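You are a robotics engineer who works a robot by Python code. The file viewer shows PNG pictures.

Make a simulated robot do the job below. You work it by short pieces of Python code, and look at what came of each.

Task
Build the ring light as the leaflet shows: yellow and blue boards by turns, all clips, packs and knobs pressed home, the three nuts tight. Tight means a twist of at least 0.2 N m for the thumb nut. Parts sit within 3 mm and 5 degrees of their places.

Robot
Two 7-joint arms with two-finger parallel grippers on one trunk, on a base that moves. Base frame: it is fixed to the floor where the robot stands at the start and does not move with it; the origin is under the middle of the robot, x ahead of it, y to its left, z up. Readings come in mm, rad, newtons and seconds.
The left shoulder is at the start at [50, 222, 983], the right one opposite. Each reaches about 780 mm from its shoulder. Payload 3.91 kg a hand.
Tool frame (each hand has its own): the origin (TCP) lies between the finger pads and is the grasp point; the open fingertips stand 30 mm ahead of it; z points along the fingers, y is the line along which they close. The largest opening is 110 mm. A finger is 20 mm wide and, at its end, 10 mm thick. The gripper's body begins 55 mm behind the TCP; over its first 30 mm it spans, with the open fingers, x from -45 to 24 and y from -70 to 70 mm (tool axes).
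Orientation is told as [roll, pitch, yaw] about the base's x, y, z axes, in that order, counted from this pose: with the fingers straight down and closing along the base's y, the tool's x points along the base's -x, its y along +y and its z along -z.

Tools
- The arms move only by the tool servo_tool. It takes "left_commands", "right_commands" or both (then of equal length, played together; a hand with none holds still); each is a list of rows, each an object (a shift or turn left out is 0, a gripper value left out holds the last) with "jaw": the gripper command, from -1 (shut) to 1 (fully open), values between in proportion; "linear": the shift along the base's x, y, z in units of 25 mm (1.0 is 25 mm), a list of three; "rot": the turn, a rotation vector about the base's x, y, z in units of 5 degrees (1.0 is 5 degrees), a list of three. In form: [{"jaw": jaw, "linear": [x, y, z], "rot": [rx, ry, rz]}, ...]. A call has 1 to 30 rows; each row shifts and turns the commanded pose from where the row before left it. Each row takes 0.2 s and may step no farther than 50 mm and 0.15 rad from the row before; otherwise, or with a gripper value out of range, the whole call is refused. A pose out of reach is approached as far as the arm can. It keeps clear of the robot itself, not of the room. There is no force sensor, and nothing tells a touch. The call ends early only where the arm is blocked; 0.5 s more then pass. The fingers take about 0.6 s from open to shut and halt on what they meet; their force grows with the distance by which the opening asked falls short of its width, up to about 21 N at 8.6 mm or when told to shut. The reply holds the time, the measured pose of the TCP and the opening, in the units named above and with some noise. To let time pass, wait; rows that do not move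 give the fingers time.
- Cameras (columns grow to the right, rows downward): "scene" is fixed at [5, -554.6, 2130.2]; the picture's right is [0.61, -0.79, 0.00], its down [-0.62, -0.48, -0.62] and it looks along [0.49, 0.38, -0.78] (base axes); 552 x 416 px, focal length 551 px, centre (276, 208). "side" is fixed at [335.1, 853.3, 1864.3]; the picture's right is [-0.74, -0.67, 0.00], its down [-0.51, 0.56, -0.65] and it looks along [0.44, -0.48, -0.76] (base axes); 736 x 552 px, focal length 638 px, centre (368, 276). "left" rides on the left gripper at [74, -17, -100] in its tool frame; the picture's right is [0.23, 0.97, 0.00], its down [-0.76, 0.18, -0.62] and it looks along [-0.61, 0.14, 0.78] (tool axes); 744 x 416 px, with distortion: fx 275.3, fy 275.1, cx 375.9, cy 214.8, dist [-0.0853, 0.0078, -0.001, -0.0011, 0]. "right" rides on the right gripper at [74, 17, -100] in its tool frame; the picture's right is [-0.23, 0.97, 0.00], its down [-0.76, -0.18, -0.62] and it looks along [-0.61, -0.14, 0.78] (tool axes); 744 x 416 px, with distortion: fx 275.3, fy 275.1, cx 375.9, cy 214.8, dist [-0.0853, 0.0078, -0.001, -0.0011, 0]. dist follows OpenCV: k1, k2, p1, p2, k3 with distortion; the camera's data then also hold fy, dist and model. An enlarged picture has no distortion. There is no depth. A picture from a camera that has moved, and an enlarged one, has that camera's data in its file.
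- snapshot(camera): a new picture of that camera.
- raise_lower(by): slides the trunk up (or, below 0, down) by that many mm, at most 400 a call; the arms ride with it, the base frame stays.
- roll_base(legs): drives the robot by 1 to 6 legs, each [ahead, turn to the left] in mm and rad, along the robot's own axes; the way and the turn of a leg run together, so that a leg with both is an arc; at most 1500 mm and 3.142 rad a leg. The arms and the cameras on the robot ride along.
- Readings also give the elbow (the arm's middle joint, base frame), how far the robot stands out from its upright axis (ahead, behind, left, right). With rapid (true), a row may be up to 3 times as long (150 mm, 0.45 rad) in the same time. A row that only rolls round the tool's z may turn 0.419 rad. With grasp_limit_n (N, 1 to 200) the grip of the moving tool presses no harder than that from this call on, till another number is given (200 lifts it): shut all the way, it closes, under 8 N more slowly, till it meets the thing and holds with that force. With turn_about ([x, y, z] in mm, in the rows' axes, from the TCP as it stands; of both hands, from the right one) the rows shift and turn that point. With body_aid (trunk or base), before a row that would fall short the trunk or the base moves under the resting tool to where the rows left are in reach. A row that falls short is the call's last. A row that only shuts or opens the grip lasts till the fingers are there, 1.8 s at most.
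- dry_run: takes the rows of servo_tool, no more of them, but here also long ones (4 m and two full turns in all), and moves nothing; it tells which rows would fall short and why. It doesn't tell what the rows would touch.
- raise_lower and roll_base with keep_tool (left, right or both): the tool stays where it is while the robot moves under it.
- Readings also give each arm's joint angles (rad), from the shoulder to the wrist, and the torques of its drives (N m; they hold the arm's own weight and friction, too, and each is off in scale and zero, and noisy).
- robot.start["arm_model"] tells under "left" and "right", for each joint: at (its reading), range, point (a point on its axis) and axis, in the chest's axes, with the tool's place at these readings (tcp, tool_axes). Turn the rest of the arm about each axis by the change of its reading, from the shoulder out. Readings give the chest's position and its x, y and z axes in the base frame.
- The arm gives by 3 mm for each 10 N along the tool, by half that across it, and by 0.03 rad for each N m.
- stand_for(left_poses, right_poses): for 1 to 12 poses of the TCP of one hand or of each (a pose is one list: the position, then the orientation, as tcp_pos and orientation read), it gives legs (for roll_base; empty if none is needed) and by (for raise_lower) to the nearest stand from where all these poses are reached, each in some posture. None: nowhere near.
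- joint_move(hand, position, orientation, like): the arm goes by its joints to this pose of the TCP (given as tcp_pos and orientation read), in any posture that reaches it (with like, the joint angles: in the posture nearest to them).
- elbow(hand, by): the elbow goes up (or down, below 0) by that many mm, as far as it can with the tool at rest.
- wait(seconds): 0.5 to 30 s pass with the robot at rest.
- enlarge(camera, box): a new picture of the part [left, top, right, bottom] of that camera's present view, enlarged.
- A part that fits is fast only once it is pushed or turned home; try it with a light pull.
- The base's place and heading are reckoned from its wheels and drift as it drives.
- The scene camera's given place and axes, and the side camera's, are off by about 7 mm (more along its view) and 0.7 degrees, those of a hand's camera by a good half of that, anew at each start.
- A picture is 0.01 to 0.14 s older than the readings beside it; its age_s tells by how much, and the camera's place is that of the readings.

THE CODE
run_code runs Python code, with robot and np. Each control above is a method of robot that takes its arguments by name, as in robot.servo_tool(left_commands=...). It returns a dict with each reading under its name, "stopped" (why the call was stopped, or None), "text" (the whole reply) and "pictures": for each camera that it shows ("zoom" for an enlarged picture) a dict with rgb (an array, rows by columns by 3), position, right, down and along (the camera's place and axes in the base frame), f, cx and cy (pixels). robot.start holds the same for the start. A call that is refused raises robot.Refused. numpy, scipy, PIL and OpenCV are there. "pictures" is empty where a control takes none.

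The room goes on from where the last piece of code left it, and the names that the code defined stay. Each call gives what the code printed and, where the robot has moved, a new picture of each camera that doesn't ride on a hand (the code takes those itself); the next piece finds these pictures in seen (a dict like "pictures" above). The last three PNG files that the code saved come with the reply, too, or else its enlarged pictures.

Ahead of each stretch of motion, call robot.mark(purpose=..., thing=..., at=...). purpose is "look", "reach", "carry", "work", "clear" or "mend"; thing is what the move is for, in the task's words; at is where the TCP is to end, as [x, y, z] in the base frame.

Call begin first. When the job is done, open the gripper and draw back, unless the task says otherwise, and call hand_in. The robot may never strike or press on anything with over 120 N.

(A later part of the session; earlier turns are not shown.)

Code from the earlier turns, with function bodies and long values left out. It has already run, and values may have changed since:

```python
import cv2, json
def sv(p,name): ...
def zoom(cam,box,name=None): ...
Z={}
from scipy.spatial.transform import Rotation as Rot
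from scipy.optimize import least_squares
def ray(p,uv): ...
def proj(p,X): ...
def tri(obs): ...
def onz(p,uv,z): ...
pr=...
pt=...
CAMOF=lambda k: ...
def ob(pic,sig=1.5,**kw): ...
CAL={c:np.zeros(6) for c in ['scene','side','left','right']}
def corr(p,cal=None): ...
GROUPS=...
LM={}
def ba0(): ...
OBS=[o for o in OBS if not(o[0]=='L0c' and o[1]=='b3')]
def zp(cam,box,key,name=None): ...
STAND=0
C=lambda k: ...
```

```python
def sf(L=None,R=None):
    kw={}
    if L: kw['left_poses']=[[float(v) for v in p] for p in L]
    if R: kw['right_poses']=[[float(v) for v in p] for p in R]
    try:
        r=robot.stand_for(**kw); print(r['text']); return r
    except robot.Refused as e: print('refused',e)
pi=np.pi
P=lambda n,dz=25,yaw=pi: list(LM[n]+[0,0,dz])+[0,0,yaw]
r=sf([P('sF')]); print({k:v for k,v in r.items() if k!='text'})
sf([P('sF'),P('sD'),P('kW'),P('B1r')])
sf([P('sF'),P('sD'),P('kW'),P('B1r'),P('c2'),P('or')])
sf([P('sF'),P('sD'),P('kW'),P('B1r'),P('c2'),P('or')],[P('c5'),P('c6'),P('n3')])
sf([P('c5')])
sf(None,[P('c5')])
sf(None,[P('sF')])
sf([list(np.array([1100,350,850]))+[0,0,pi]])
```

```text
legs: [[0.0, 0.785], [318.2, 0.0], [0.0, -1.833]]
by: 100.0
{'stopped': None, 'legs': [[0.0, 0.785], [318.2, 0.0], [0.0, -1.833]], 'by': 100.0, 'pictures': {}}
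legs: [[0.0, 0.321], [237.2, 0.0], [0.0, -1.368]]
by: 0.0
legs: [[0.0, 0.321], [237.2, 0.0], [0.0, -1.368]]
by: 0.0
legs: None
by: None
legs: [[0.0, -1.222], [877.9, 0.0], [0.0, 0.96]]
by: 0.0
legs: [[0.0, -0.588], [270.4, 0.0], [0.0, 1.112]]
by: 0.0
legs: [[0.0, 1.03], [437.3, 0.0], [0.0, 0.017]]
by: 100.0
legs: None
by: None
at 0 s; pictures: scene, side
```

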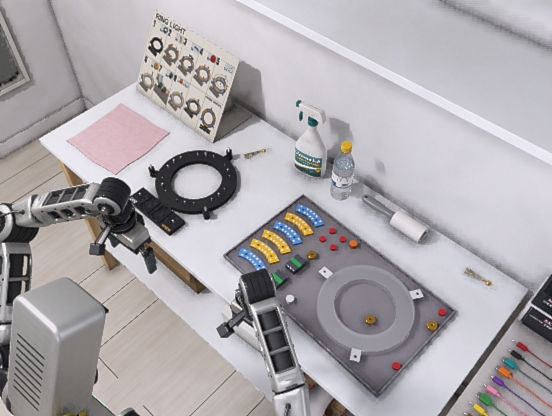

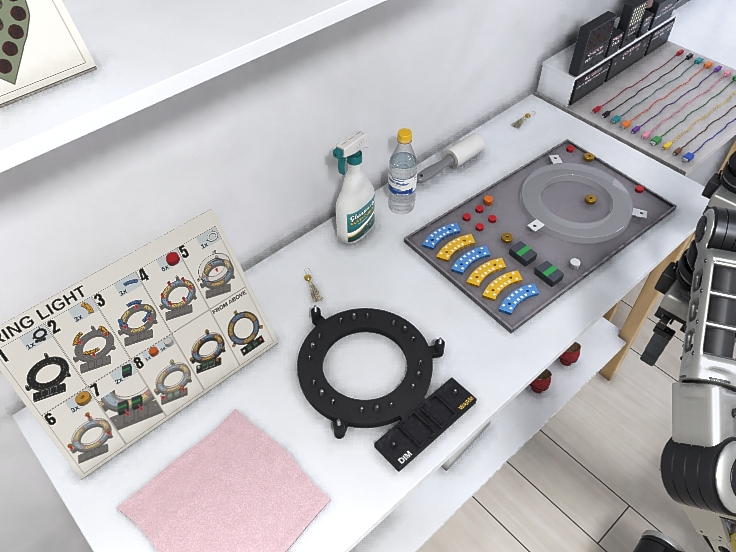

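```python
S,Sc=C('side_all'),C('scene_all')
for n,a,b in [('leaf br',(277,343),(212,143)),('leaf tr',(213,210),(240,59)),('leaf bl',(83,478),(136,89)),('cap',(404,132),(347,145)),('spray',(352,140),(311,106)),('roller',(468,147),(408,224)),('earring',(308,276),(264,149))]:
    print(n,tri([(S,a),(Sc,b)]))
# wall shelf front edge: intersect planes
def plane(p,a,b):
    o,d1=ray(p,a);_,d2=ray(p,b);n=np.cross(d1,d2);return n/np.linalg.norm(n),o
n1,o1=plane(S,(0,155),(350,0)); n2,o2=plane(Sc,(250,0),(552,152))
for y in (0,400): print('shelf',y,np.linalg.solve([n1,n2,[0,1,0]],[n1@o1,n2@o2,y]))
AM=robot.start['arm_model']
def fk(q,h='left'):
    m=AM[h]; T=np.eye(4); pts=[]
    for i in range(7):
        a=np.array(m['axis'][i]);a=a/np.linalg.norm(a);p=np.array(m['point'][i]); pts.append(T[:3,:3]@p+T[:3,3])
        R=Rot.from_rotvec(a*(q[i]-m['at'][i])).as_matrix(); A=np.eye(4);A[:3,:3]=R;A[:3,3]=p-R@p;T=T@A
    return T[:3,:3]@np.array(m['tcp'])+T[:3,3], T[:3,:3]@np.array(m['tool_axes']).T, np.array(pts)
R0m=np.diag([-1.,1,-1])
def ori2R(o): return Rot.from_euler('xyz',o).as_matrix()@R0m
def R2ori(R): return Rot.from_matrix(R@R0m).as_euler('xyz')
p,R,pts=fk(AM['left']['at']); print(pts, np.linalg.norm(pts[3]-pts[1]),np.linalg.norm(pts[5]-pts[3]))
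for q4 in (0.035,0.3,0.5,0.8,2.3,2.513):
    q=list(AM['left']['at']);q[3]=q4;pts=fk(q)[2];print(q4,np.linalg.norm(pts[5]-pts[1]))
print(fk([0,0,0,0,0,0,0]))
```

```text
leaf br (array([955.84, 445.97, 802.25]), [np.float64(0.7151955469073017), np.float64(0.7151955469073847)])
leaf tr (array([1104.36,  428.73, 1065.16]), [np.float64(2.1336958566735333), np.float64(2.1336958566736786)])
leaf bl (array([994.33, 860.08, 806.7 ]), [np.float64(0.7284708030100356), np.float64(0.7284708030102919)])
cap (array([1034.83,  -27.57, 1013.82]), [np.float64(1.1450777789361164), np.float64(1.145077778935788)])
spray (array([1053.2 ,  116.8 , 1068.64]), [np.float64(1.6108684354895022), np.float64(1.6108684354894613)])
roller (array([1019.65, -268.64,  842.81]), [np.float64(1.1847974383044257), np.float64(1.1847974383042679)])
earring (array([1035.85,  282.93,  806.34]), [np.float64(1.0720248253058835), np.float64(1.0720248253062)])
shelf 0 [ 822.63    0.   1496.07]
shelf 400 [ 858.09  400.   1494.98]
[[ 50.  157.8   0. ]
 [ 50.  222.2   0. ]
 [108.4 269.3  48.4]
 [251.9 362.2 169.2]
 [301.1 298.8 218.7]
 [378.8 139.5 302. ]
 [378.8 139.5 247. ]] 298.31568849123573 288.67757100266726
0.035 586.2415328984481
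0.3 585.0272519574474
0.5 577.3137973764972
0.8 554.9710330349757
2.3 275.8247510783796
2.513 219.2275102108091
(array([  50.11,  222.34, -775.63]), array([[-1.,  0.,  0.],
       [ 0.,  1.,  0.],
       [-0.,  0., -1.]]), array([[  50.  ,  157.8 ,    0.  ],
       [  50.  ,  222.2 ,    0.  ],
       [  50.01,  222.23,  -89.28],
       [  70.04,  222.24, -297.64],
       [  50.06,  222.22, -389.79],
       [  50.06,  222.28, -585.63],
       [  50.07,  222.32, -640.63]]))
at 0 s; pictures: none, as the robot has not moved
```

```python
ST=dict(robot.start)
def upd(r):
    global ST
    for k,v in r.items():
        if k not in('pictures','text'): ST[k]=v
    return r
def pose(h='left'): return np.array(ST[h+'_tcp_pos'],float),ori2R(ST[h+'_orientation'])
def Ryaw(deg): return Rot.from_euler('z',deg,degrees=True).as_matrix()@R0m
def yawof(R): return np.degrees(R2ori(R)[2])
def jawof(w): return float(np.clip(w/55.-1,-1,1))
def path_rows(p0,yaw0,wps,w0=None,v=42.,om=7.8,blend=25.,tilt=None,acc=2.0):
    """wps: (pos,yaw_deg,width or None[,speed]); rounded corners, eased ends; tilt: rotvec(rad) spread over the path"""
    P=[np.r_[p0,yaw0,w0 if w0 is not None else 0]];V=[]
    for w in wps:
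        P.append(np.r_[w[0],w[1],w[2] if w[2] is not None else P[-1][4]]); V.append(w[3] if len(w)>3 else v)
    P=np.array(P); seg=[max(np.linalg.norm(P[i+1,:3]-P[i,:3])/V[i],abs(P[i+1,3]-P[i,3])/om,1e-3) for i in range(len(V))]
    T=np.r_[0,np.cumsum(seg)]; dt=0.02; k=max(1,int(min(acc,T[-1]+.5)/dt))
    t=np.arange(0,T[-1]+dt,dt); Q=np.c_[[np.interp(t,T,P[:,j]) for j in range(5)]].T
    Q=np.vstack([np.repeat(Q[:1],k,0),Q,np.repeat(P[-1:],k,0)])
    Q=np.c_[[np.convolve(Q[:,j],np.ones(k)/k,'valid') for j in range(5)]].T
    n=max(1,int(np.ceil((len(Q)-3)*dt))); idx=np.linspace(0,len(Q)-1,n+1)
    Q=np.c_[[np.interp(idx,np.arange(len(Q)),Q[:,j]) for j in range(5)]].T
    rows=[]
    for a,b in zip(Q[:-1],Q[1:]):
        rv=np.array([0,0,(b[3]-a[3])/5])
        r={'linear':[float(x) for x in (b[:3]-a[:3])/25],'rot':[float(x) for x in rv]}
        if w0 is not None: r['jaw']=jawof(b[4])
        rows.append(r)
    return rows,Q
def show(r=None,h='left'):
    print('t',ST['time_s'],'stop',ST.get('stopped'),'pos',ST[h+'_tcp_pos'],'ori',np.degrees(ST[h+'_orientation']),'w',ST[h+'_grip_width'],'\n q',ST[h+'_joint angles'],'tq',ST[h+'_joint torques'],'elb',ST[h+'_elbow'])
def play(rows,h='left',**kw):
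    for i in range(0,len(rows),30):
        r=upd(robot.servo_tool(**{h+'_commands':rows[i:i+30]},**kw))
        if r['stopped']: print('STOPPED',r['text']); break
    return r
rows,Q=path_rows(np.array(ST['left_tcp_pos']),0,[([310,440,1010],140,None)])
print(len(rows)); print(robot.dry_run(left_commands=rows)['text'])
```

```text
20
left hand would fall short: row 17, 18, 19 (row 17: joint 1, 6 at its end (1 is at the shoulder); short by 8.0 mm and 0.052 rad; another posture of the arm reaches the last pose; with body_aid the robot looks for a place from which the rows are in reach)
at 0 s; pictures: scene, side
```

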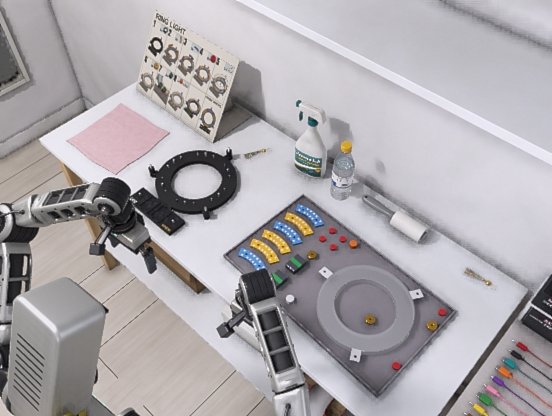

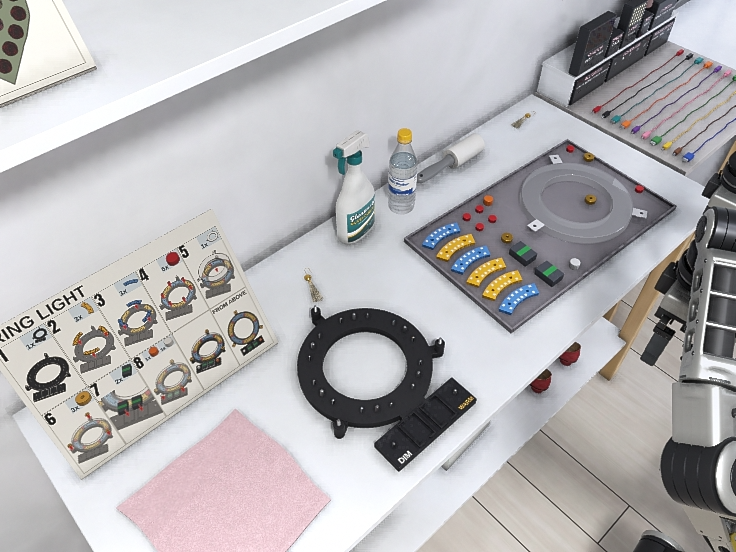

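```python
def zero_axes(h):
    m=AM[h]; T=np.eye(3); ax=[]
    for i in range(7):
        a=np.array(m['axis'][i]);a/=np.linalg.norm(a); ax.append(T@a); T=T@Rot.from_rotvec(-a*m['at'][i]).as_matrix()
    return np.array(ax)
AX={h:np.round(zero_axes(h)) for h in('left','right')}; print(AX)
print(fk([0]*7,'right'))
RNG=np.array(AM['left']['range'])
SH={'left':np.array([50,222.2,0]),'right':np.array([50,-222.2,0])}
EL0=np.array([20,0,-297.64]); WR0=np.array([0,0,-585.63])
rv=lambda a,t: Rot.from_rotvec(np.multiply.outer(t,a))
q4s=np.linspace(0.14,2.6,500); d4=np.linalg.norm(EL0+rv(AX['left'][3],q4s).apply(WR0-EL0),axis=1)
wrap=lambda a:(a+pi)%(2*pi)-pi
def iks(p,R,h='left',n=120):
    """all postures (by swivel) for a TCP pose in chest axes -> q (N,7), elbow (N,3)"""
    A=AX[h]; W=p-R[:,2]*190-SH[h]; d=np.linalg.norm(W)
    if d>d4.max() or d<d4.min(): return np.zeros((0,7)),np.zeros((0,3))
    q4=np.interp(d,d4[::-1],q4s[::-1]); R4=rv(A[3],q4); W0=EL0+R4.apply(WR0-EL0)
    Ra=Rot.align_vectors([W/d],[W0/np.linalg.norm(W0)])[0]
    Rs=rv(W/d,np.linspace(-pi,pi,n,endpoint=False))*Ra
    e=Rs.as_euler('YXZ'); out=[]
    Rw=(Rs*R4).inv()*Rot.from_matrix(R@R0m.T)
    i6=int(np.argmax(abs(A[5]))); w=Rw.as_euler('Z'+'XY'[i6]+'Z')
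    for e_ in(e,np.c_[e[:,0]+pi,pi-e[:,1],e[:,2]+pi]):
        for w_ in(w,np.c_[w[:,0]+pi,-w[:,1],w[:,2]+pi]):
            out.append(wrap(np.c_[e_[:,0]*A[0,1],e_[:,1]*A[1,0],e_[:,2]*A[2,2],np.full(n,q4),w_[:,0]*A[4,2],w_[:,1]*A[5,i6],w_[:,2]*A[6,2]]))
    return np.vstack(out),np.tile(Rs.apply(EL0)+SH[h],(4,1))
q,e=iks(np.array(AM['left']['tcp']),np.array(AM['left']['tool_axes']).T,n=720); i=np.argmin(np.linalg.norm(q-AM['left']['at'],axis=1)); print(q[i],e[i],AM['left']['at'])
def margin(q,j=slice(0,6)): return np.minimum(q-RNG[:,0],RNG[:,1]-q)[:,j].min(1)
import warnings; warnings.filterwarnings('ignore')
# best joint margin (deg) by bearing/range from the shoulder, branch q2<90deg,q6>0, elbow above z 900
for zs in (983,1083,1160):
    print('shoulder z',zs)
    for rr in (200,300,400,480,530,560):
        line=[]
        for b in range(-40,161,20):
            p=SH['left']+[rr*np.cos(np.radians(b)),rr*np.sin(np.radians(b)),860-zs]
            q,e=iks(p,Ryaw(180)); ok=(q[:,1]<1.57)&(q[:,5]>0)&(e[:,2]+zs>920)
            m=margin(q[ok]) if ok.any() else [-9]
            line.append('%4d'%max(-9,np.degrees(np.max(m))))
        print(rr,' '.join(line))
```

```text
{'left': array([[ 0., -1.,  0.],
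       [ 1.,  0., -0.],
       [ 0., -0.,  1.],
       [ 0., -1., -0.],
       [ 0., -0.,  1.],
       [-0., -1., -0.],
       [-0., -0.,  1.]]), 'right': array([[ 0., -1.,  0.],
       [-1.,  0.,  0.],
       [-0., -0., -1.],
       [-0., -1.,  0.],
       [-0., -0., -1.],
       [-0., -1.,  0.],
       [ 0., -0., -1.]])}
(array([  50.05, -222.49, -775.67]), array([[-1.,  0.,  0.],
       [ 0.,  1., -0.],
       [-0., -0., -1.]]), array([[  50.  , -157.8 ,    0.  ],
       [  50.  , -222.2 ,    0.  ],
       [  49.95, -222.24,  -89.32],
       [  69.98, -222.32, -297.69],
       [  49.99, -222.33, -389.86],
       [  50.03, -222.46, -585.67],
       [  50.03, -222.47, -640.67]]))
[ 2.26  0.56 -1.5   1.51 -0.96  2.01 -2.02] [251.54 362.23 169.59] [2.26264, 0.55536, -1.49627, 1.50936, -0.96342, 2.00992, -2.02353]
shoulder z 983
200   -1   -1   -1   -1   -1   -1   -1   -1   -1   -1   -1
300   19   19   19   19   17   19   19   19   19   19    4
400   32   35   30   25   23   36   43   39   32    5    0
480   21   33   31   27   29   42   40   34   22    2   -3
530   11   29   29   26   34   37   37   30    3   -2   -5
560    3   22   27   26   30   33   33   24   -2   -9   -9
shoulder z 1083
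200   -3   -3   -3   -3   -3   -3   -3   -3   -3   -3   -3
300   18   18   18   18   17   18   18   18   18   18   14
400   32   38   37   34   29   37   42   42   42   10   13
480   21   38   37   36   33   41   45   46   36   13    8
530   11   31   36   35   36   39   42   42    6    8    3
560    3   23   34   34   36   36   39   37   10    2   -1
shoulder z 1160
200    1    1    1    1    1    1    1    1    1    1    1
300   22   22   22   22   22   22   22   22   22   22   22
400   32   40   41   42   43   36   37   45   46   24   19
480   20   38   42   42   43   39   37   46   47   18   13
530   10   29   40   41   42   44   36   46   20   13    8
560    1   20   32   32   32   32   32   32   17    7    2
at 0 s; pictures: none, as the robot has not moved
```

```python
def swivel(e,W,h='left'):
    w=W-SH[h]; w=w/np.linalg.norm(w); dn=np.array([0,0,-1.]); dn-=w*(dn@w); dn/=np.linalg.norm(dn); out=np.cross(w,dn)
    v=np.atleast_2d(e)-SH[h]; return np.degrees(np.arctan2(v@out,v@dn))
print('start swivel',swivel(np.array(AM['left']['point'][3]),np.array(AM['left']['point'][5])))
def rngs(a):
    a=np.sort(a%360); 
    if len(a)==0: return '-'
    br=np.where(np.diff(a)>7)[0]; s=np.r_[0,br+1]; t=np.r_[br,len(a)-1]
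    return ','.join('%d..%d'%(a[i],a[j]) for i,j in zip(s,t))
for zs in (1040,1100,1160,1230):
    print('shoulder z',zs)
    for rr,b in [(250,30),(300,35),(480,40),(520,25),(545,15),(550,0),(290,80),(340,105),(370,118),(455,110),(490,100),(535,82)]:
        line=[]
        for zt in (835,910):
            p=SH['left']+[rr*np.cos(np.radians(b)),rr*np.sin(np.radians(b)),zt-zs]
            q,e=iks(p,Ryaw(180)); 
            if len(q)==0: line.append('out'); continue
            ok=(q[:,1]<1.57)&(q[:,5]>0)&(e[:,2]+zs>920)&(margin(q)>0.1)
            line.append(rngs(swivel(e[ok],p+[0,0,190])))
        print('  r',rr,'b',b,' | '.join(line))
```

```text
start swivel [95.81]
shoulder z 1040
  r 250 b 30 70..85,211..220 | 74..77,203..209
  r 300 b 35 69..84,201..231 | 74..77,191..221
  r 480 b 40 56..107,200..302 | 69..99,195..291
  r 520 b 25 50..125,212..311 | 64..121,208..295
  r 545 b 15 36..132,216..321 | 57..129,216..300
  r 550 b 0 32..137,221..224,315..327 | 56..137,221..228
  r 290 b 80 190..292 | 194..284
  r 340 b 105 206..293 | 205..283
  r 370 b 118 221..293 | 220..286
  r 455 b 110 222..300 | 220..289
  r 490 b 100 210..303 | 213..291
  r 535 b 82 44..68,182..317 | 185..299
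shoulder z 1100
  r 250 b 30 61..91,220..226 | 72..84,210..216
  r 300 b 35 61..94,211..241 | 69..84,198..231
  r 480 b 40 43..115,208..316 | 58..103,199..298
  r 520 b 25 27..129,216..330 | 53..122,212..308
  r 545 b 15 22..133,220..337 | 42..132,216..315
  r 550 b 0 23..137,221..228,312..336 | 38..137,221..225,315..321
  r 290 b 80 61..67,187..298 | 191..290
  r 340 b 105 61..61,208..301 | 207..291
  r 370 b 118 58..61,223..301 | 222..291
  r 455 b 110 48..57,219..309 | 220..295
  r 490 b 100 41..62,209..317 | 211..301
  r 535 b 82 23..80,176..338 | 49..67,181..310
shoulder z 1160
  r 250 b 30 53..104,230..233 | 63..90,216..225
  r 300 b 35 49..103,220..247 | 63..90,207..237
  r 480 b 40 22..124,214..337 | 49..112,205..310
  r 520 b 25 23..134,221..335 | 36..126,216..324
  r 545 b 15 23..137,221..335 | 22..133,220..337
  r 550 b 0 23..137,222..246,294..336 | 20..137,221..228,312..339
  r 290 b 80 51..72,183..309 | 65..65,188..296
  r 340 b 105 49..67,208..310 | 61..61,208..298
  r 370 b 118 46..64,223..313 | 58..58,223..298
  r 455 b 110 31..67,220..328 | 53..56,221..308
  r 490 b 100 22..70,208..337 | 45..60,207..312
  r 535 b 82 22..100,166..337 | 22..76,178..334
shoulder z 1230
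  r 250 b 30 29..119,236..236 | 52..103,229..232
  r 300 b 35 26..119,230..254,329..332 | 52..103,220..244
  r 480 b 40 25..136,223..334 | 21..123,213..336
  r 520 b 25 25..139,223..334 | 23..134,221..335
  r 545 b 15 25..142,223..334 | 23..137,221..335
  r 550 b 0 23..141,218..335 | 23..137,221..243,297..336
  r 290 b 80 27..81,177..333 | 51..72,183..309
  r 340 b 105 26..74,206..335 | 48..66,207..309
  r 370 b 118 26..74,224..242,311..335 | 46..67,223..313
  r 455 b 110 23..77,221..230,299..335 | 33..66,219..327
  r 490 b 100 26..86,206..215,278..335 | 22..70,208..337
  r 535 b 82 26..173,257..335 | 24..96,168..336
at 0 s; pictures: none, as the robot has not moved
```

```python
robot.mark(purpose='reach',thing='first yellow board',at=[379,139,1095])
r=upd(robot.raise_lower(by=180,keep_tool='left')); print(r['text'])
rows,Q=path_rows(np.array(ST['left_tcp_pos']),0,[([370,440,1010],135,40)],w0=110)
print(len(rows)); print(robot.dry_run(left_commands=rows)['text'])
```

```text
time_s: 3.3
left_tcp_pos: [377.8, 140.0, 1094.4]
left_orientation: [0.0, 0.001, 0.001]
left_grip_width: 110.0
left_joint angles: [1.986, 0.723, -1.642, 1.957, -1.206, 1.644, -1.904]
left_joint torques: [10.88, -1.0, 5.05, -1.67, 0.14, 0.14, -0.02]
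left_elbow: [263.1, 405.7, 1256.5]
right_tcp_pos: [423.3, -192.9, 1199.3]
right_orientation: [0.0, -0.002, 0.0]
right_grip_width: 110.2
right_joint angles: [1.977, 0.7, -1.37, 1.588, -1.22, 2.012, -2.142]
right_joint torques: [12.69, -1.85, 5.34, -0.94, 0.16, 0.19, -0.01]
right_elbow: [270.4, -397.4, 1262.2]
trunk travel left (down, up): [-405.0, 77.0]
robot x, y, heading: [-1.7, 1.7, 0.0]
stands out: [471.0, 293.0, 464.0, 467.0]
chest position: [0.3, 0.5, 1161.6]
chest axes: [[1.0, 0.0, -0.0002], [0.0, 1.0, 0.0], [0.0002, 0.0, 1.0]]
20
every row is in reach
at 3 s; pictures: scene, side
```

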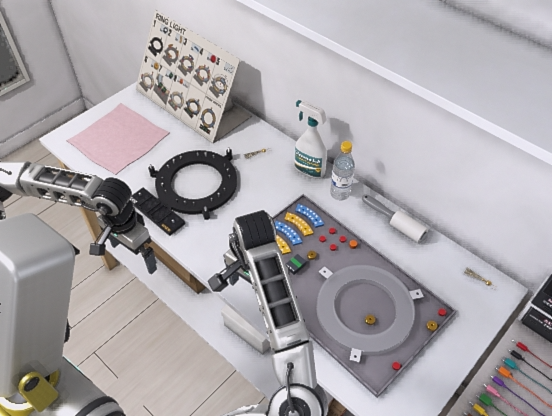

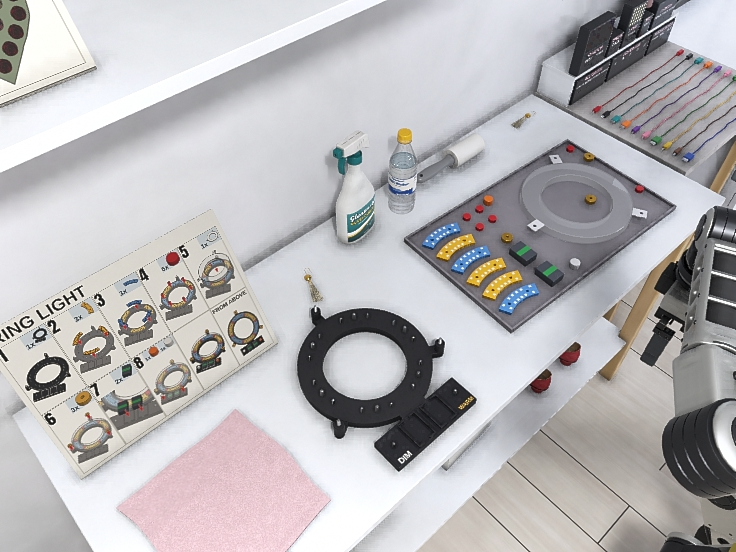

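```python
robot.mark(purpose='reach',thing='first yellow board',at=[360,400,990])
rows,Q=path_rows(np.array(ST['left_tcp_pos']),0,[([360,400,990],131.5,38)],w0=110)
print(robot.dry_run(left_commands=rows)['text'])
r=play(rows); print(r['text'])
def snap(cam,key,name=None):
    r=robot.snapshot(camera=cam); z=r['pictures'][cam]; z['cam']=cam; z['stand']=STAND; Z[key]=z
    if name: sv(z,name)
    return z
snap('left','L1','a.png'); print({k:v for k,v in Z['L1'].items() if k!='rgb'})
```

```text
every row is in reach
time_s: 7.8
left_tcp_pos: [358.9, 398.8, 989.4]
left_orientation: [0.0, 0.005, 2.299]
left_grip_width: 38.1
left_joint angles: [1.85, 1.478, -1.817, 1.965, -1.532, 1.588, -0.36]
left_joint torques: [6.14, -2.78, 5.73, -0.35, 0.02, -0.04, 0.09]
left_elbow: [97.2, 516.0, 1174.2]
right_tcp_pos: [423.6, -192.2, 1200.1]
right_orientation: [0.0, -0.002, 0.0]
right_grip_width: 110.2
right_joint angles: [1.974, 0.703, -1.372, 1.595, -1.223, 2.007, -2.14]
right_joint torques: [12.08, -1.61, 5.27, -0.71, 0.12, 0.1, 0.02]
right_elbow: [268.1, -396.6, 1266.5]
left joints allow a turn about the tool's z of: [2.618, -3.316]
trunk travel left (down, up): [-405.0, 77.0]
robot x, y, heading: [-1.7, 1.7, 0.0]
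stands out: [471.0, 293.0, 577.0, 467.0]
chest position: [-0.5, -0.3, 1164.2]
chest axes: [[1.0, 0.0, 0.0], [0.0, 1.0, 0.0], [0.0, 0.0, 1.0]]
{'position': array([ 421.8,  356.2, 1089.4]), 'right': array([-0.58, -0.82,  0.  ]), 'down': array([-0.64,  0.45,  0.62]), 'along': array([-0.51,  0.36, -0.78]), 'f': 275.3, 'cx': 375.9, 'cy': 214.8, 'fy': 275.1, 'dist': array([-0.09,  0.01, -0.  , -0.  ,  0.  ]), 'model': 'radial', 'age_s': 0.052, 'cam': 'left', 'stand': 0}
at 8 s; pictures: scene, side, a.png
```

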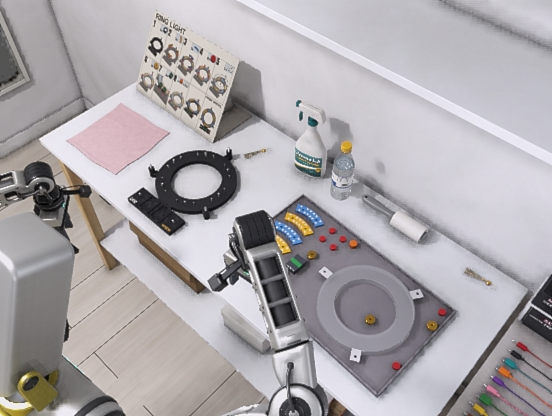

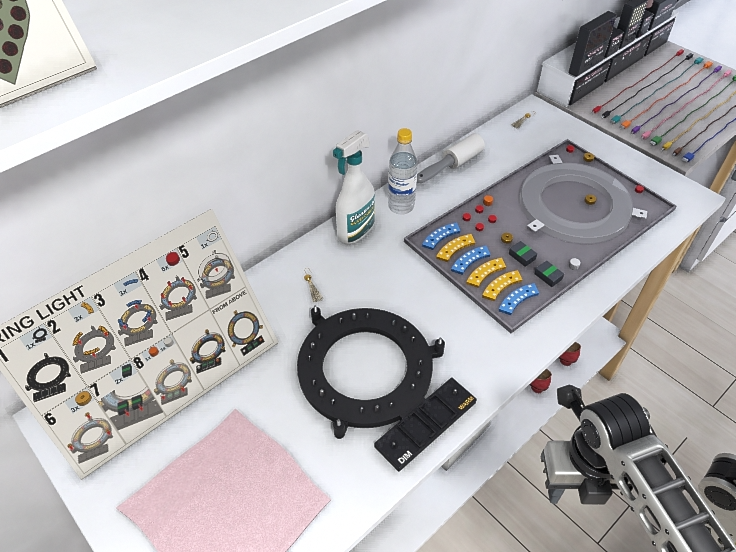

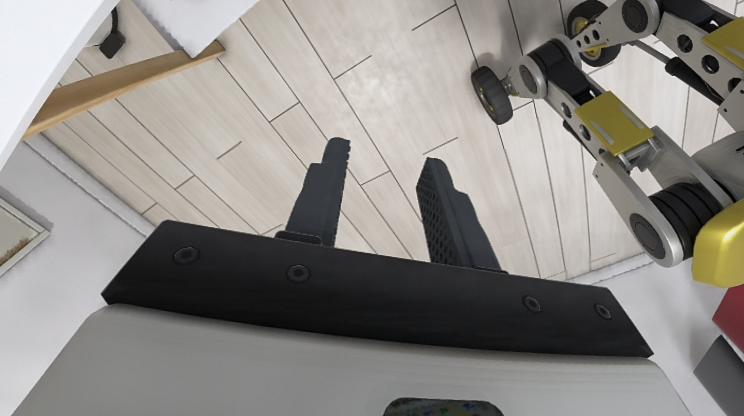

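```python
zp('left',[440,0,744,300],'L1a','a.png')
zp('left',[290,120,480,260],'L1b','b.png')
zp('scene',[0,290,170,416],'scene_hip','c.png')
c=C('L1')
for n,uv in [('lw',(492,95)),('rw',(592,32))]:
    print(n,[onz(c,uv,z) for z in (0,100,130)])
print('lw ends',[onz(c,uv,120) for uv in [(480,66),(505,124),(472,78),(512,112)]])
for uv in [(693,280),(695,240),(644,235),(668,265),(610,135),(526,77)]:
    print(uv,[onz(c,uv,z) for z in (300,500,700,800,900)])
```

```text
lw [array([-69.66, 151.12,   0.  ]), array([-24.62, 170.23, 100.  ]), array([-11.11, 175.97, 130.  ])]
rw [array([ -61.75, -246.57,    0.  ]), array([ -17.44, -190.9 ,  100.  ]), array([  -4.14, -174.2 ,  130.  ])]
lw ends [array([ 93.71, 171.6 , 120.  ]), array([-140.87,  172.45,  120.  ]), array([ 74.22, 209.24, 120.  ]), array([-112.46,  135.21,  120.  ])]
(693, 280) [array([-1485.33,  -431.44,   300.  ]), array([-1001.7 ,  -230.81,   500.  ]), array([-518.08,  -30.18,  700.  ]), array([-276.27,   70.13,  800.  ]), array([-34.46, 170.44, 900.  ])]
(695, 240) [array([-1084.87,  -401.9 ,   300.  ]), array([-702.87, -208.77,  500.  ]), array([-320.87,  -15.64,  700.  ]), array([-129.87,   80.93,  800.  ]), array([ 61.13, 177.49, 900.  ])]
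(644, 235) [array([-865.58, -162.34,  300.  ]), array([-539.23,  -30.01,  500.  ]), array([-212.88,  102.33,  700.  ]), array([-49.71, 168.5 , 800.  ]), array([113.47, 234.67, 900.  ])]
(668, 265) [array([-1206.31,  -279.74,   300.  ]), array([-793.49, -117.61,  500.  ]), array([-380.68,   44.52,  700.  ]), array([-174.27,  125.59,  800.  ]), array([ 32.14, 206.65, 900.  ])]
(610, 135) [array([-264.31,  -74.84,  300.  ]), array([-90.55,  35.29, 500.  ]), array([ 83.22, 145.43, 700.  ]), array([170.1 , 200.49, 800.  ]), array([256.98, 255.56, 900.  ])]
(526, 77) [array([ 58.42, 110.09, 300.  ]), array([150.28, 173.29, 500.  ]), array([242.15, 236.5 , 700.  ]), array([288.08, 268.1 , 800.  ]), array([334.01, 299.7 , 900.  ])]
at 8 s; pictures: a.png, b.png, c.png
```

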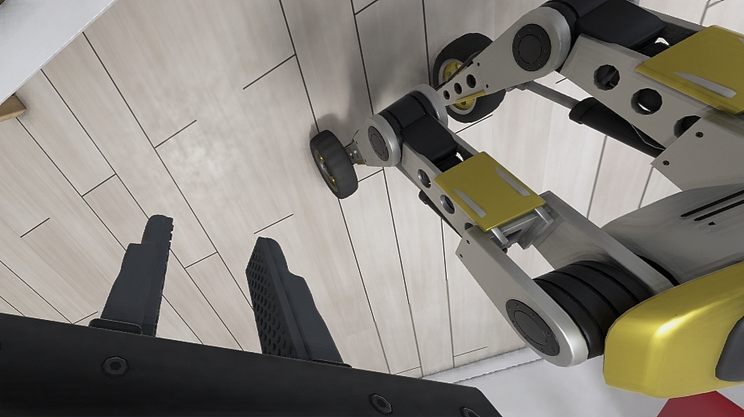

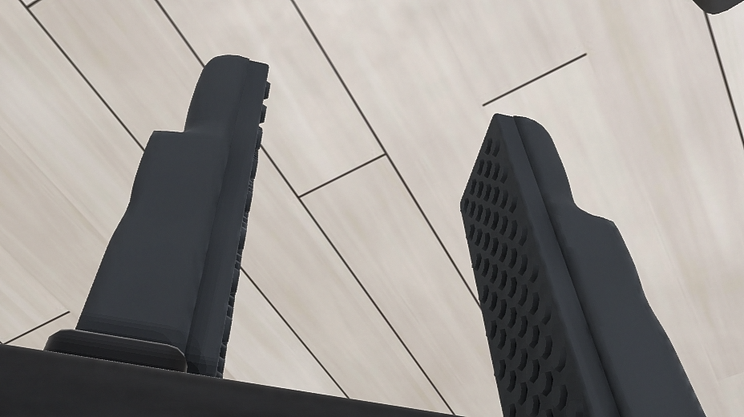

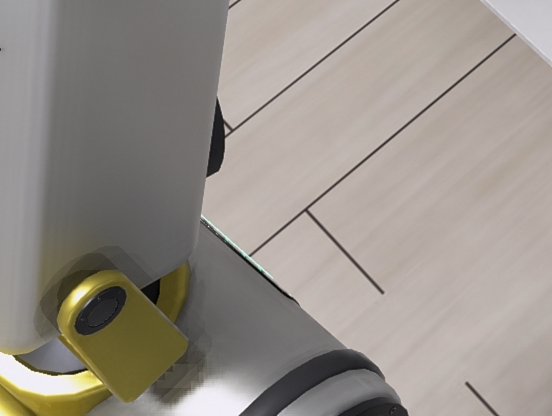

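```python
robot.mark(purpose='reach',thing='first yellow board',at=[794,163,990])
r=upd(robot.roll_base(legs=[[283,0],[0,-0.524]])); print(r['text'])
STAND=1
snap('left','L2','a.png')
```

```text
time_s: 14.2
left_tcp_pos: [608.9, 401.4, 990.1]
left_orientation: [0.001, 0.003, 2.299]
left_grip_width: 38.1
left_joint angles: [1.85, 1.478, -1.817, 1.965, -1.532, 1.588, -0.36]
left_joint torques: [6.49, -2.67, 5.08, 0.14, 0.02, -0.02, -0.01]
left_elbow: [344.0, 518.2, 1173.9]
right_tcp_pos: [673.5, -190.8, 1200.6]
right_orientation: [0.0, -0.002, 0.002]
right_grip_width: 110.2
right_joint angles: [1.974, 0.703, -1.372, 1.595, -1.223, 2.007, -2.14]
right_joint torques: [12.05, -1.39, 5.31, -0.68, 0.12, 0.11, 0.03]
right_elbow: [520.2, -399.1, 1262.0]
trunk travel left (down, up): [-407.0, 76.0]
robot x, y, heading: [248.7, -2.1, 0.001]
stands out: [471.0, 293.0, 577.0, 467.0]
chest position: [249.1, -0.1, 1165.0]
chest axes: [[1.0, 0.0024, 0.0], [-0.0024, 1.0, 0.0], [0.0, 0.0, 1.0]]
stopped in leg 1: the robot was blocked (the scanner: something stands in the base's way); the commanded pose is now the measured one
at 14 s; pictures: scene, side, a.png
```

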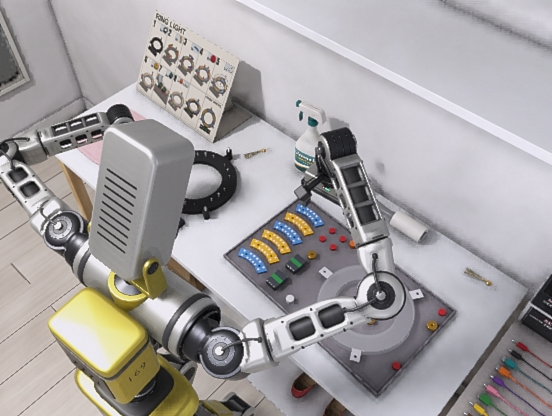

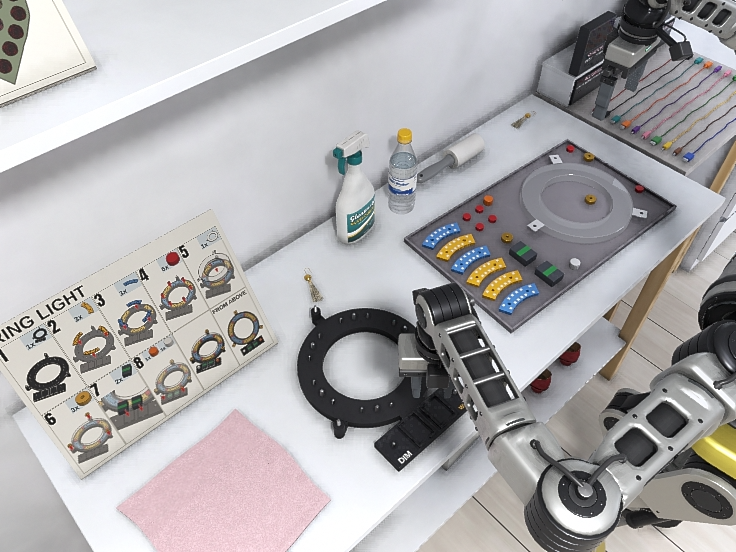

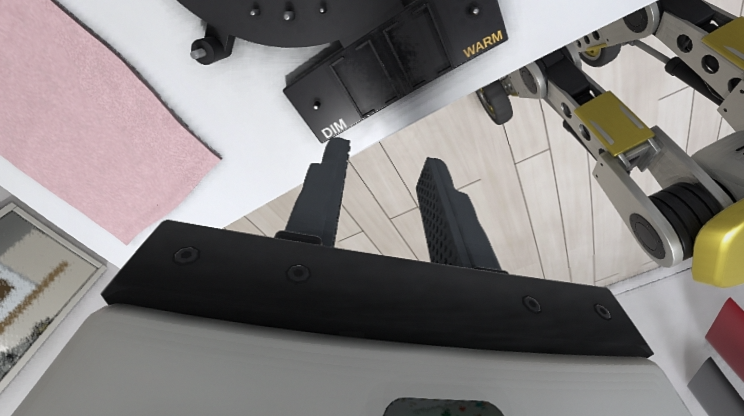

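```python
sf([P('sF',yaw=2),P('sD',yaw=2),P('kW',yaw=2),P('B1r',yaw=2),P('c2',yaw=2)])
sf([P('b6',yaw=2),P('B1r',yaw=2)])
sf(None,[P('c5'),P('b2'),P('n3'),P('sW')])
zp('left',[430,0,744,200],'L2a','a.png')
zp('side',[540,330,736,552],'side_leg','b.png')
```

```text
legs: [[0.0, -1.571], [-150.0, 0.0]]
by: -100.0
legs: [[0.0, -1.571], [-150.0, 0.0], [0.0, 0.524]]
by: -100.0
legs: None
by: None
at 14 s; pictures: scene, side, a.png, b.png
```

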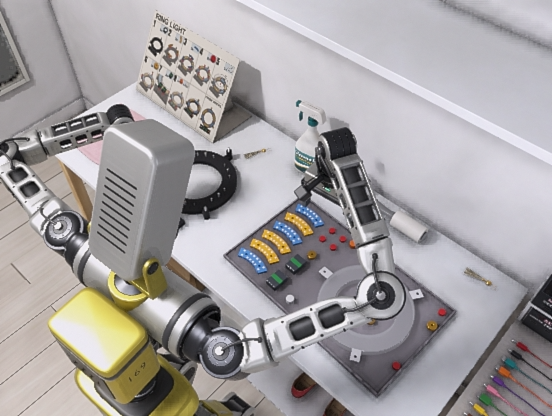

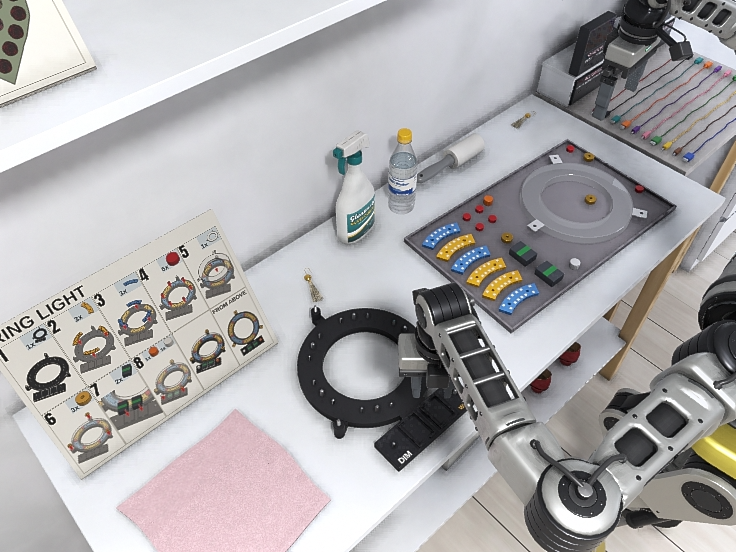

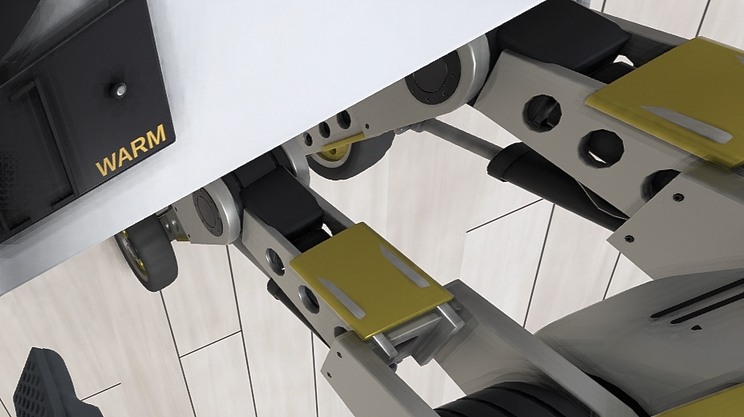

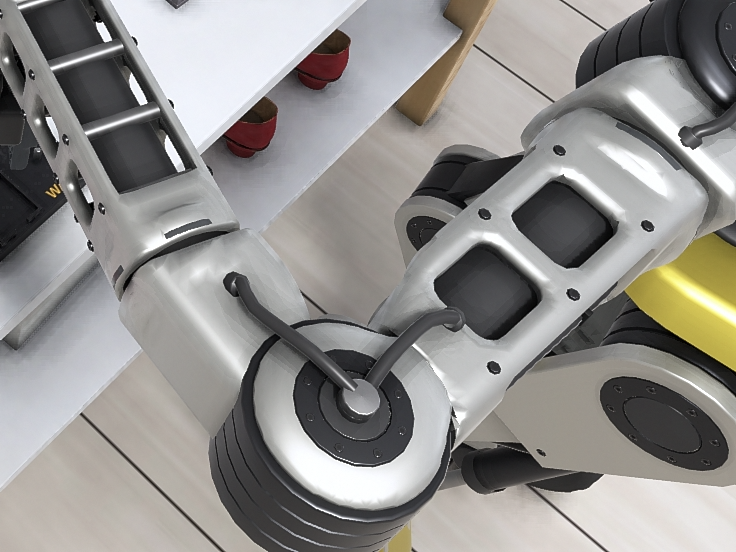

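```python
robot.mark(purpose='reach',thing='first yellow board',at=[782,73,990])
r=upd(robot.roll_base(legs=[[0,-0.70]])); print(r['text'])
STAND=2
snap('left','L3','a.png')
```

```text
time_s: 16.5
left_tcp_pos: [782.0, 77.1, 988.5]
left_orientation: [0.002, 0.002, 1.605]
left_grip_width: 38.1
left_joint angles: [1.848, 1.478, -1.815, 1.965, -1.532, 1.588, -0.36]
left_joint torques: [6.85, -2.69, 5.67, 0.4, -0.05, -0.02, -0.05]
left_elbow: [654.6, 337.3, 1173.3]
right_tcp_pos: [451.3, -417.2, 1199.9]
right_orientation: [0.0, 0.0, -0.695]
right_grip_width: 110.2
right_joint angles: [1.972, 0.702, -1.372, 1.595, -1.223, 2.007, -2.138]
right_joint torques: [11.9, -1.76, 5.21, -0.96, 0.1, 0.16, 0.04]
right_elbow: [199.3, -480.1, 1262.8]
trunk travel left (down, up): [-407.0, 76.0]
robot x, y, heading: [245.5, -1.5, -0.697]
stands out: [471.0, 293.0, 578.0, 467.0]
chest position: [249.2, 0.1, 1165.0]
chest axes: [[0.7688, -0.6394, 0.0001], [0.6394, 0.7688, -0.0002], [0.0001, 0.0002, 1.0]]
at 17 s; pictures: scene, side, a.png
```

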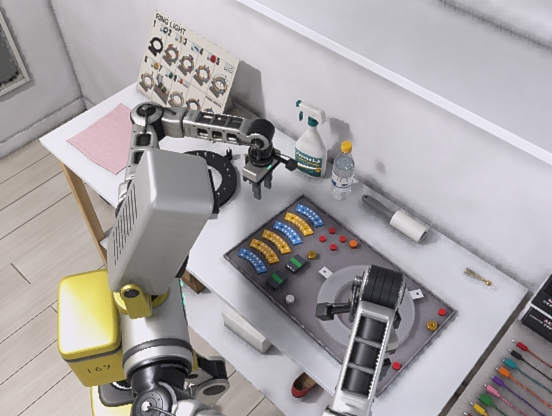

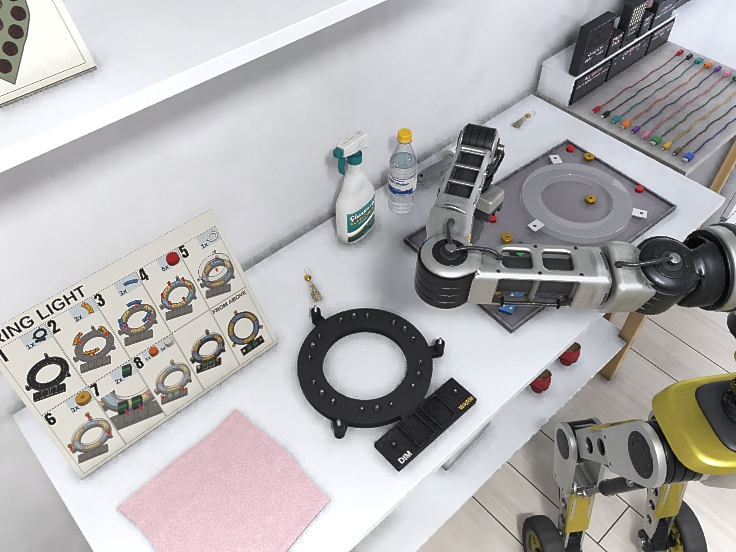

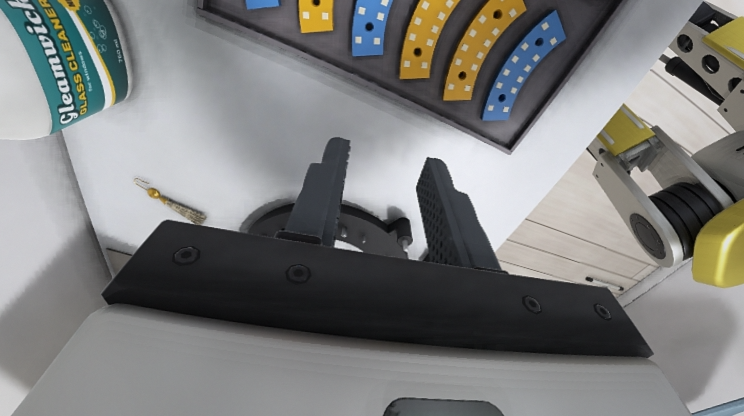

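```python
ps=[robot.snapshot(camera='left') for i in range(10)]
print(ps[0].keys())
pp=np.array([r['pictures']['left']['position'] for r in ps]); print(pp.mean(0),pp.std(0))
al=np.array([r['pictures']['left']['along'] for r in ps]); print(al.mean(0),al.std(0)*1000)
g=[cv2.cvtColor(r['pictures']['left']['rgb'],cv2.COLOR_RGB2GRAY).astype(np.float32)[0:128,300:556] for r in ps]
print([np.round(cv2.phaseCorrelate(g[0],x)[0],2) for x in g])
print(ps[0]['text'])
zp('left',[380,0,580,125],'L3a','a.png'); zp('left',[230,0,430,110],'L3b','b.png'); zp('left',[300,190,440,270],'L3c','c.png')
print([Z[k]['position'] for k in('L3a','L3b','L3c')], Z['L3a']['f'])
```

```text
dict_keys(['stopped', 'text', 'taken', 'pictures'])
[ 801.7    4.6 1088.9] [0. 0. 0.]
[-0.16  0.6  -0.78] [0. 0. 0.]
[array([0., 0.]), array([-0., -0.]), array([-0.  , -0.01]), array([-0.01,  0.  ]), array([-0.01,  0.01]), array([-0.,  0.]), array([-0.01, -0.  ]), array([-0.  ,  0.01]), array([-0.01,  0.01]), array([-0.01, -0.  ])]
taken
[array([ 801.7,    4.6, 1088.9]), array([ 801.7,    4.6, 1088.9]), array([ 801.7,    4.6, 1088.9])] 765.6
at 17 s; pictures: a.png, b.png, c.png
```

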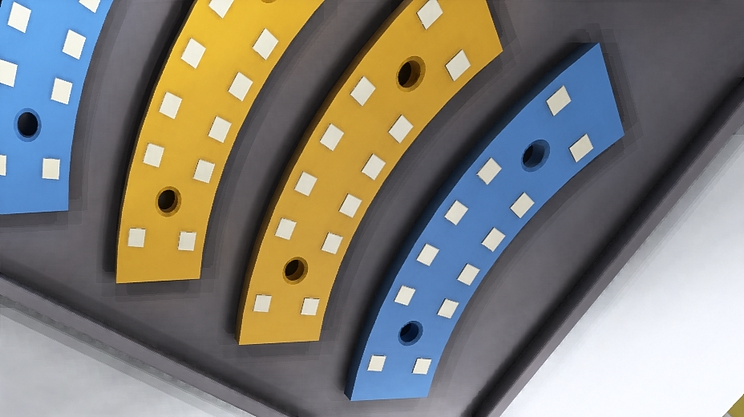

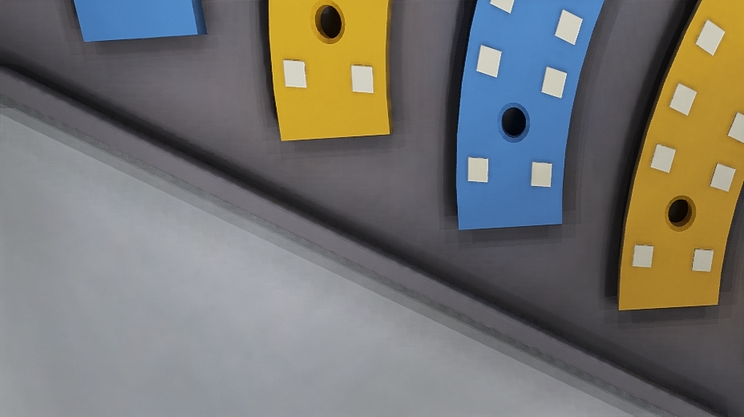

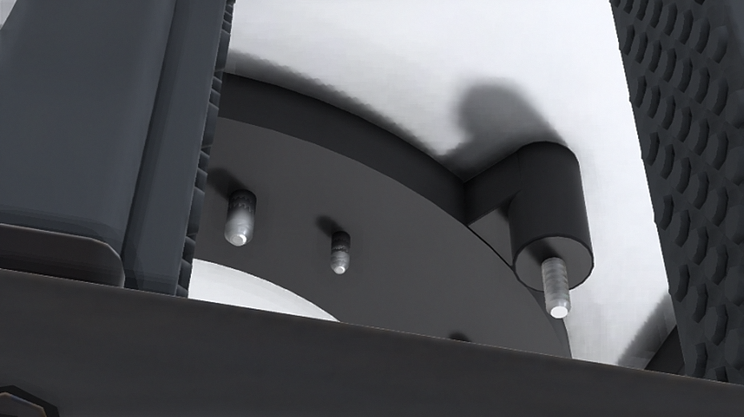

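```python
def rect(p,c,z,half,sc=6,yaw=0,grid=10,cal=True):
    """top view of plane z around c (up=+x rotated by yaw, left=+y)"""
    q=corr(p) if cal else p
    hx,hy=(half,half) if np.isscalar(half) else half
    H,W=int(2*hx*sc),int(2*hy*sc)
    a,b=np.meshgrid(hx-(np.arange(H))/sc,hy-(np.arange(W))/sc,indexing='ij')
    cs,sn=np.cos(np.radians(yaw)),np.sin(np.radians(yaw))
    X=np.c_[(c[0]+cs*a-sn*b).ravel(),(c[1]+sn*a+cs*b).ravel(),np.full(a.size,z)]
    uv=proj(q,X).astype(np.float32)-0.5
    im=cv2.remap(p['rgb'],uv[:,0].reshape(H,W),uv[:,1].reshape(H,W),cv2.INTER_CUBIC)
    if grid:
        ov=im.copy()
        for t in np.arange(-200,201,grid):
            col=(255,0,255) if t==0 else (0,255,0)
            cv2.line(ov,(0,int(round((hx-t)*sc))),(W,int(round((hx-t)*sc))),col,1); cv2.line(ov,(int(round((hy-t)*sc)),0),(int(round((hy-t)*sc)),H),col,1)
        im=cv2.addWeighted(im,.7,ov,.3,0)
    return im
def gam(im,g=0.6): return (255*(im/255.)**g).astype(np.uint8)
sv(gam(zp('left',[295,125,385,185],'L3f1')['rgb']),'a.png'); sv(gam(zp('left',[395,145,485,205],'L3f2')['rgb']),'b.png')
print(Z['L3f1']['f'])
sv(rect(Z['L3a'],(LM['B5l']+LM['B5r'])/2,812,(45,62),sc=7,yaw=-8.5),'c.png')
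```

```text
1868.4
at 17 s; pictures: a.png, b.png, c.png
```

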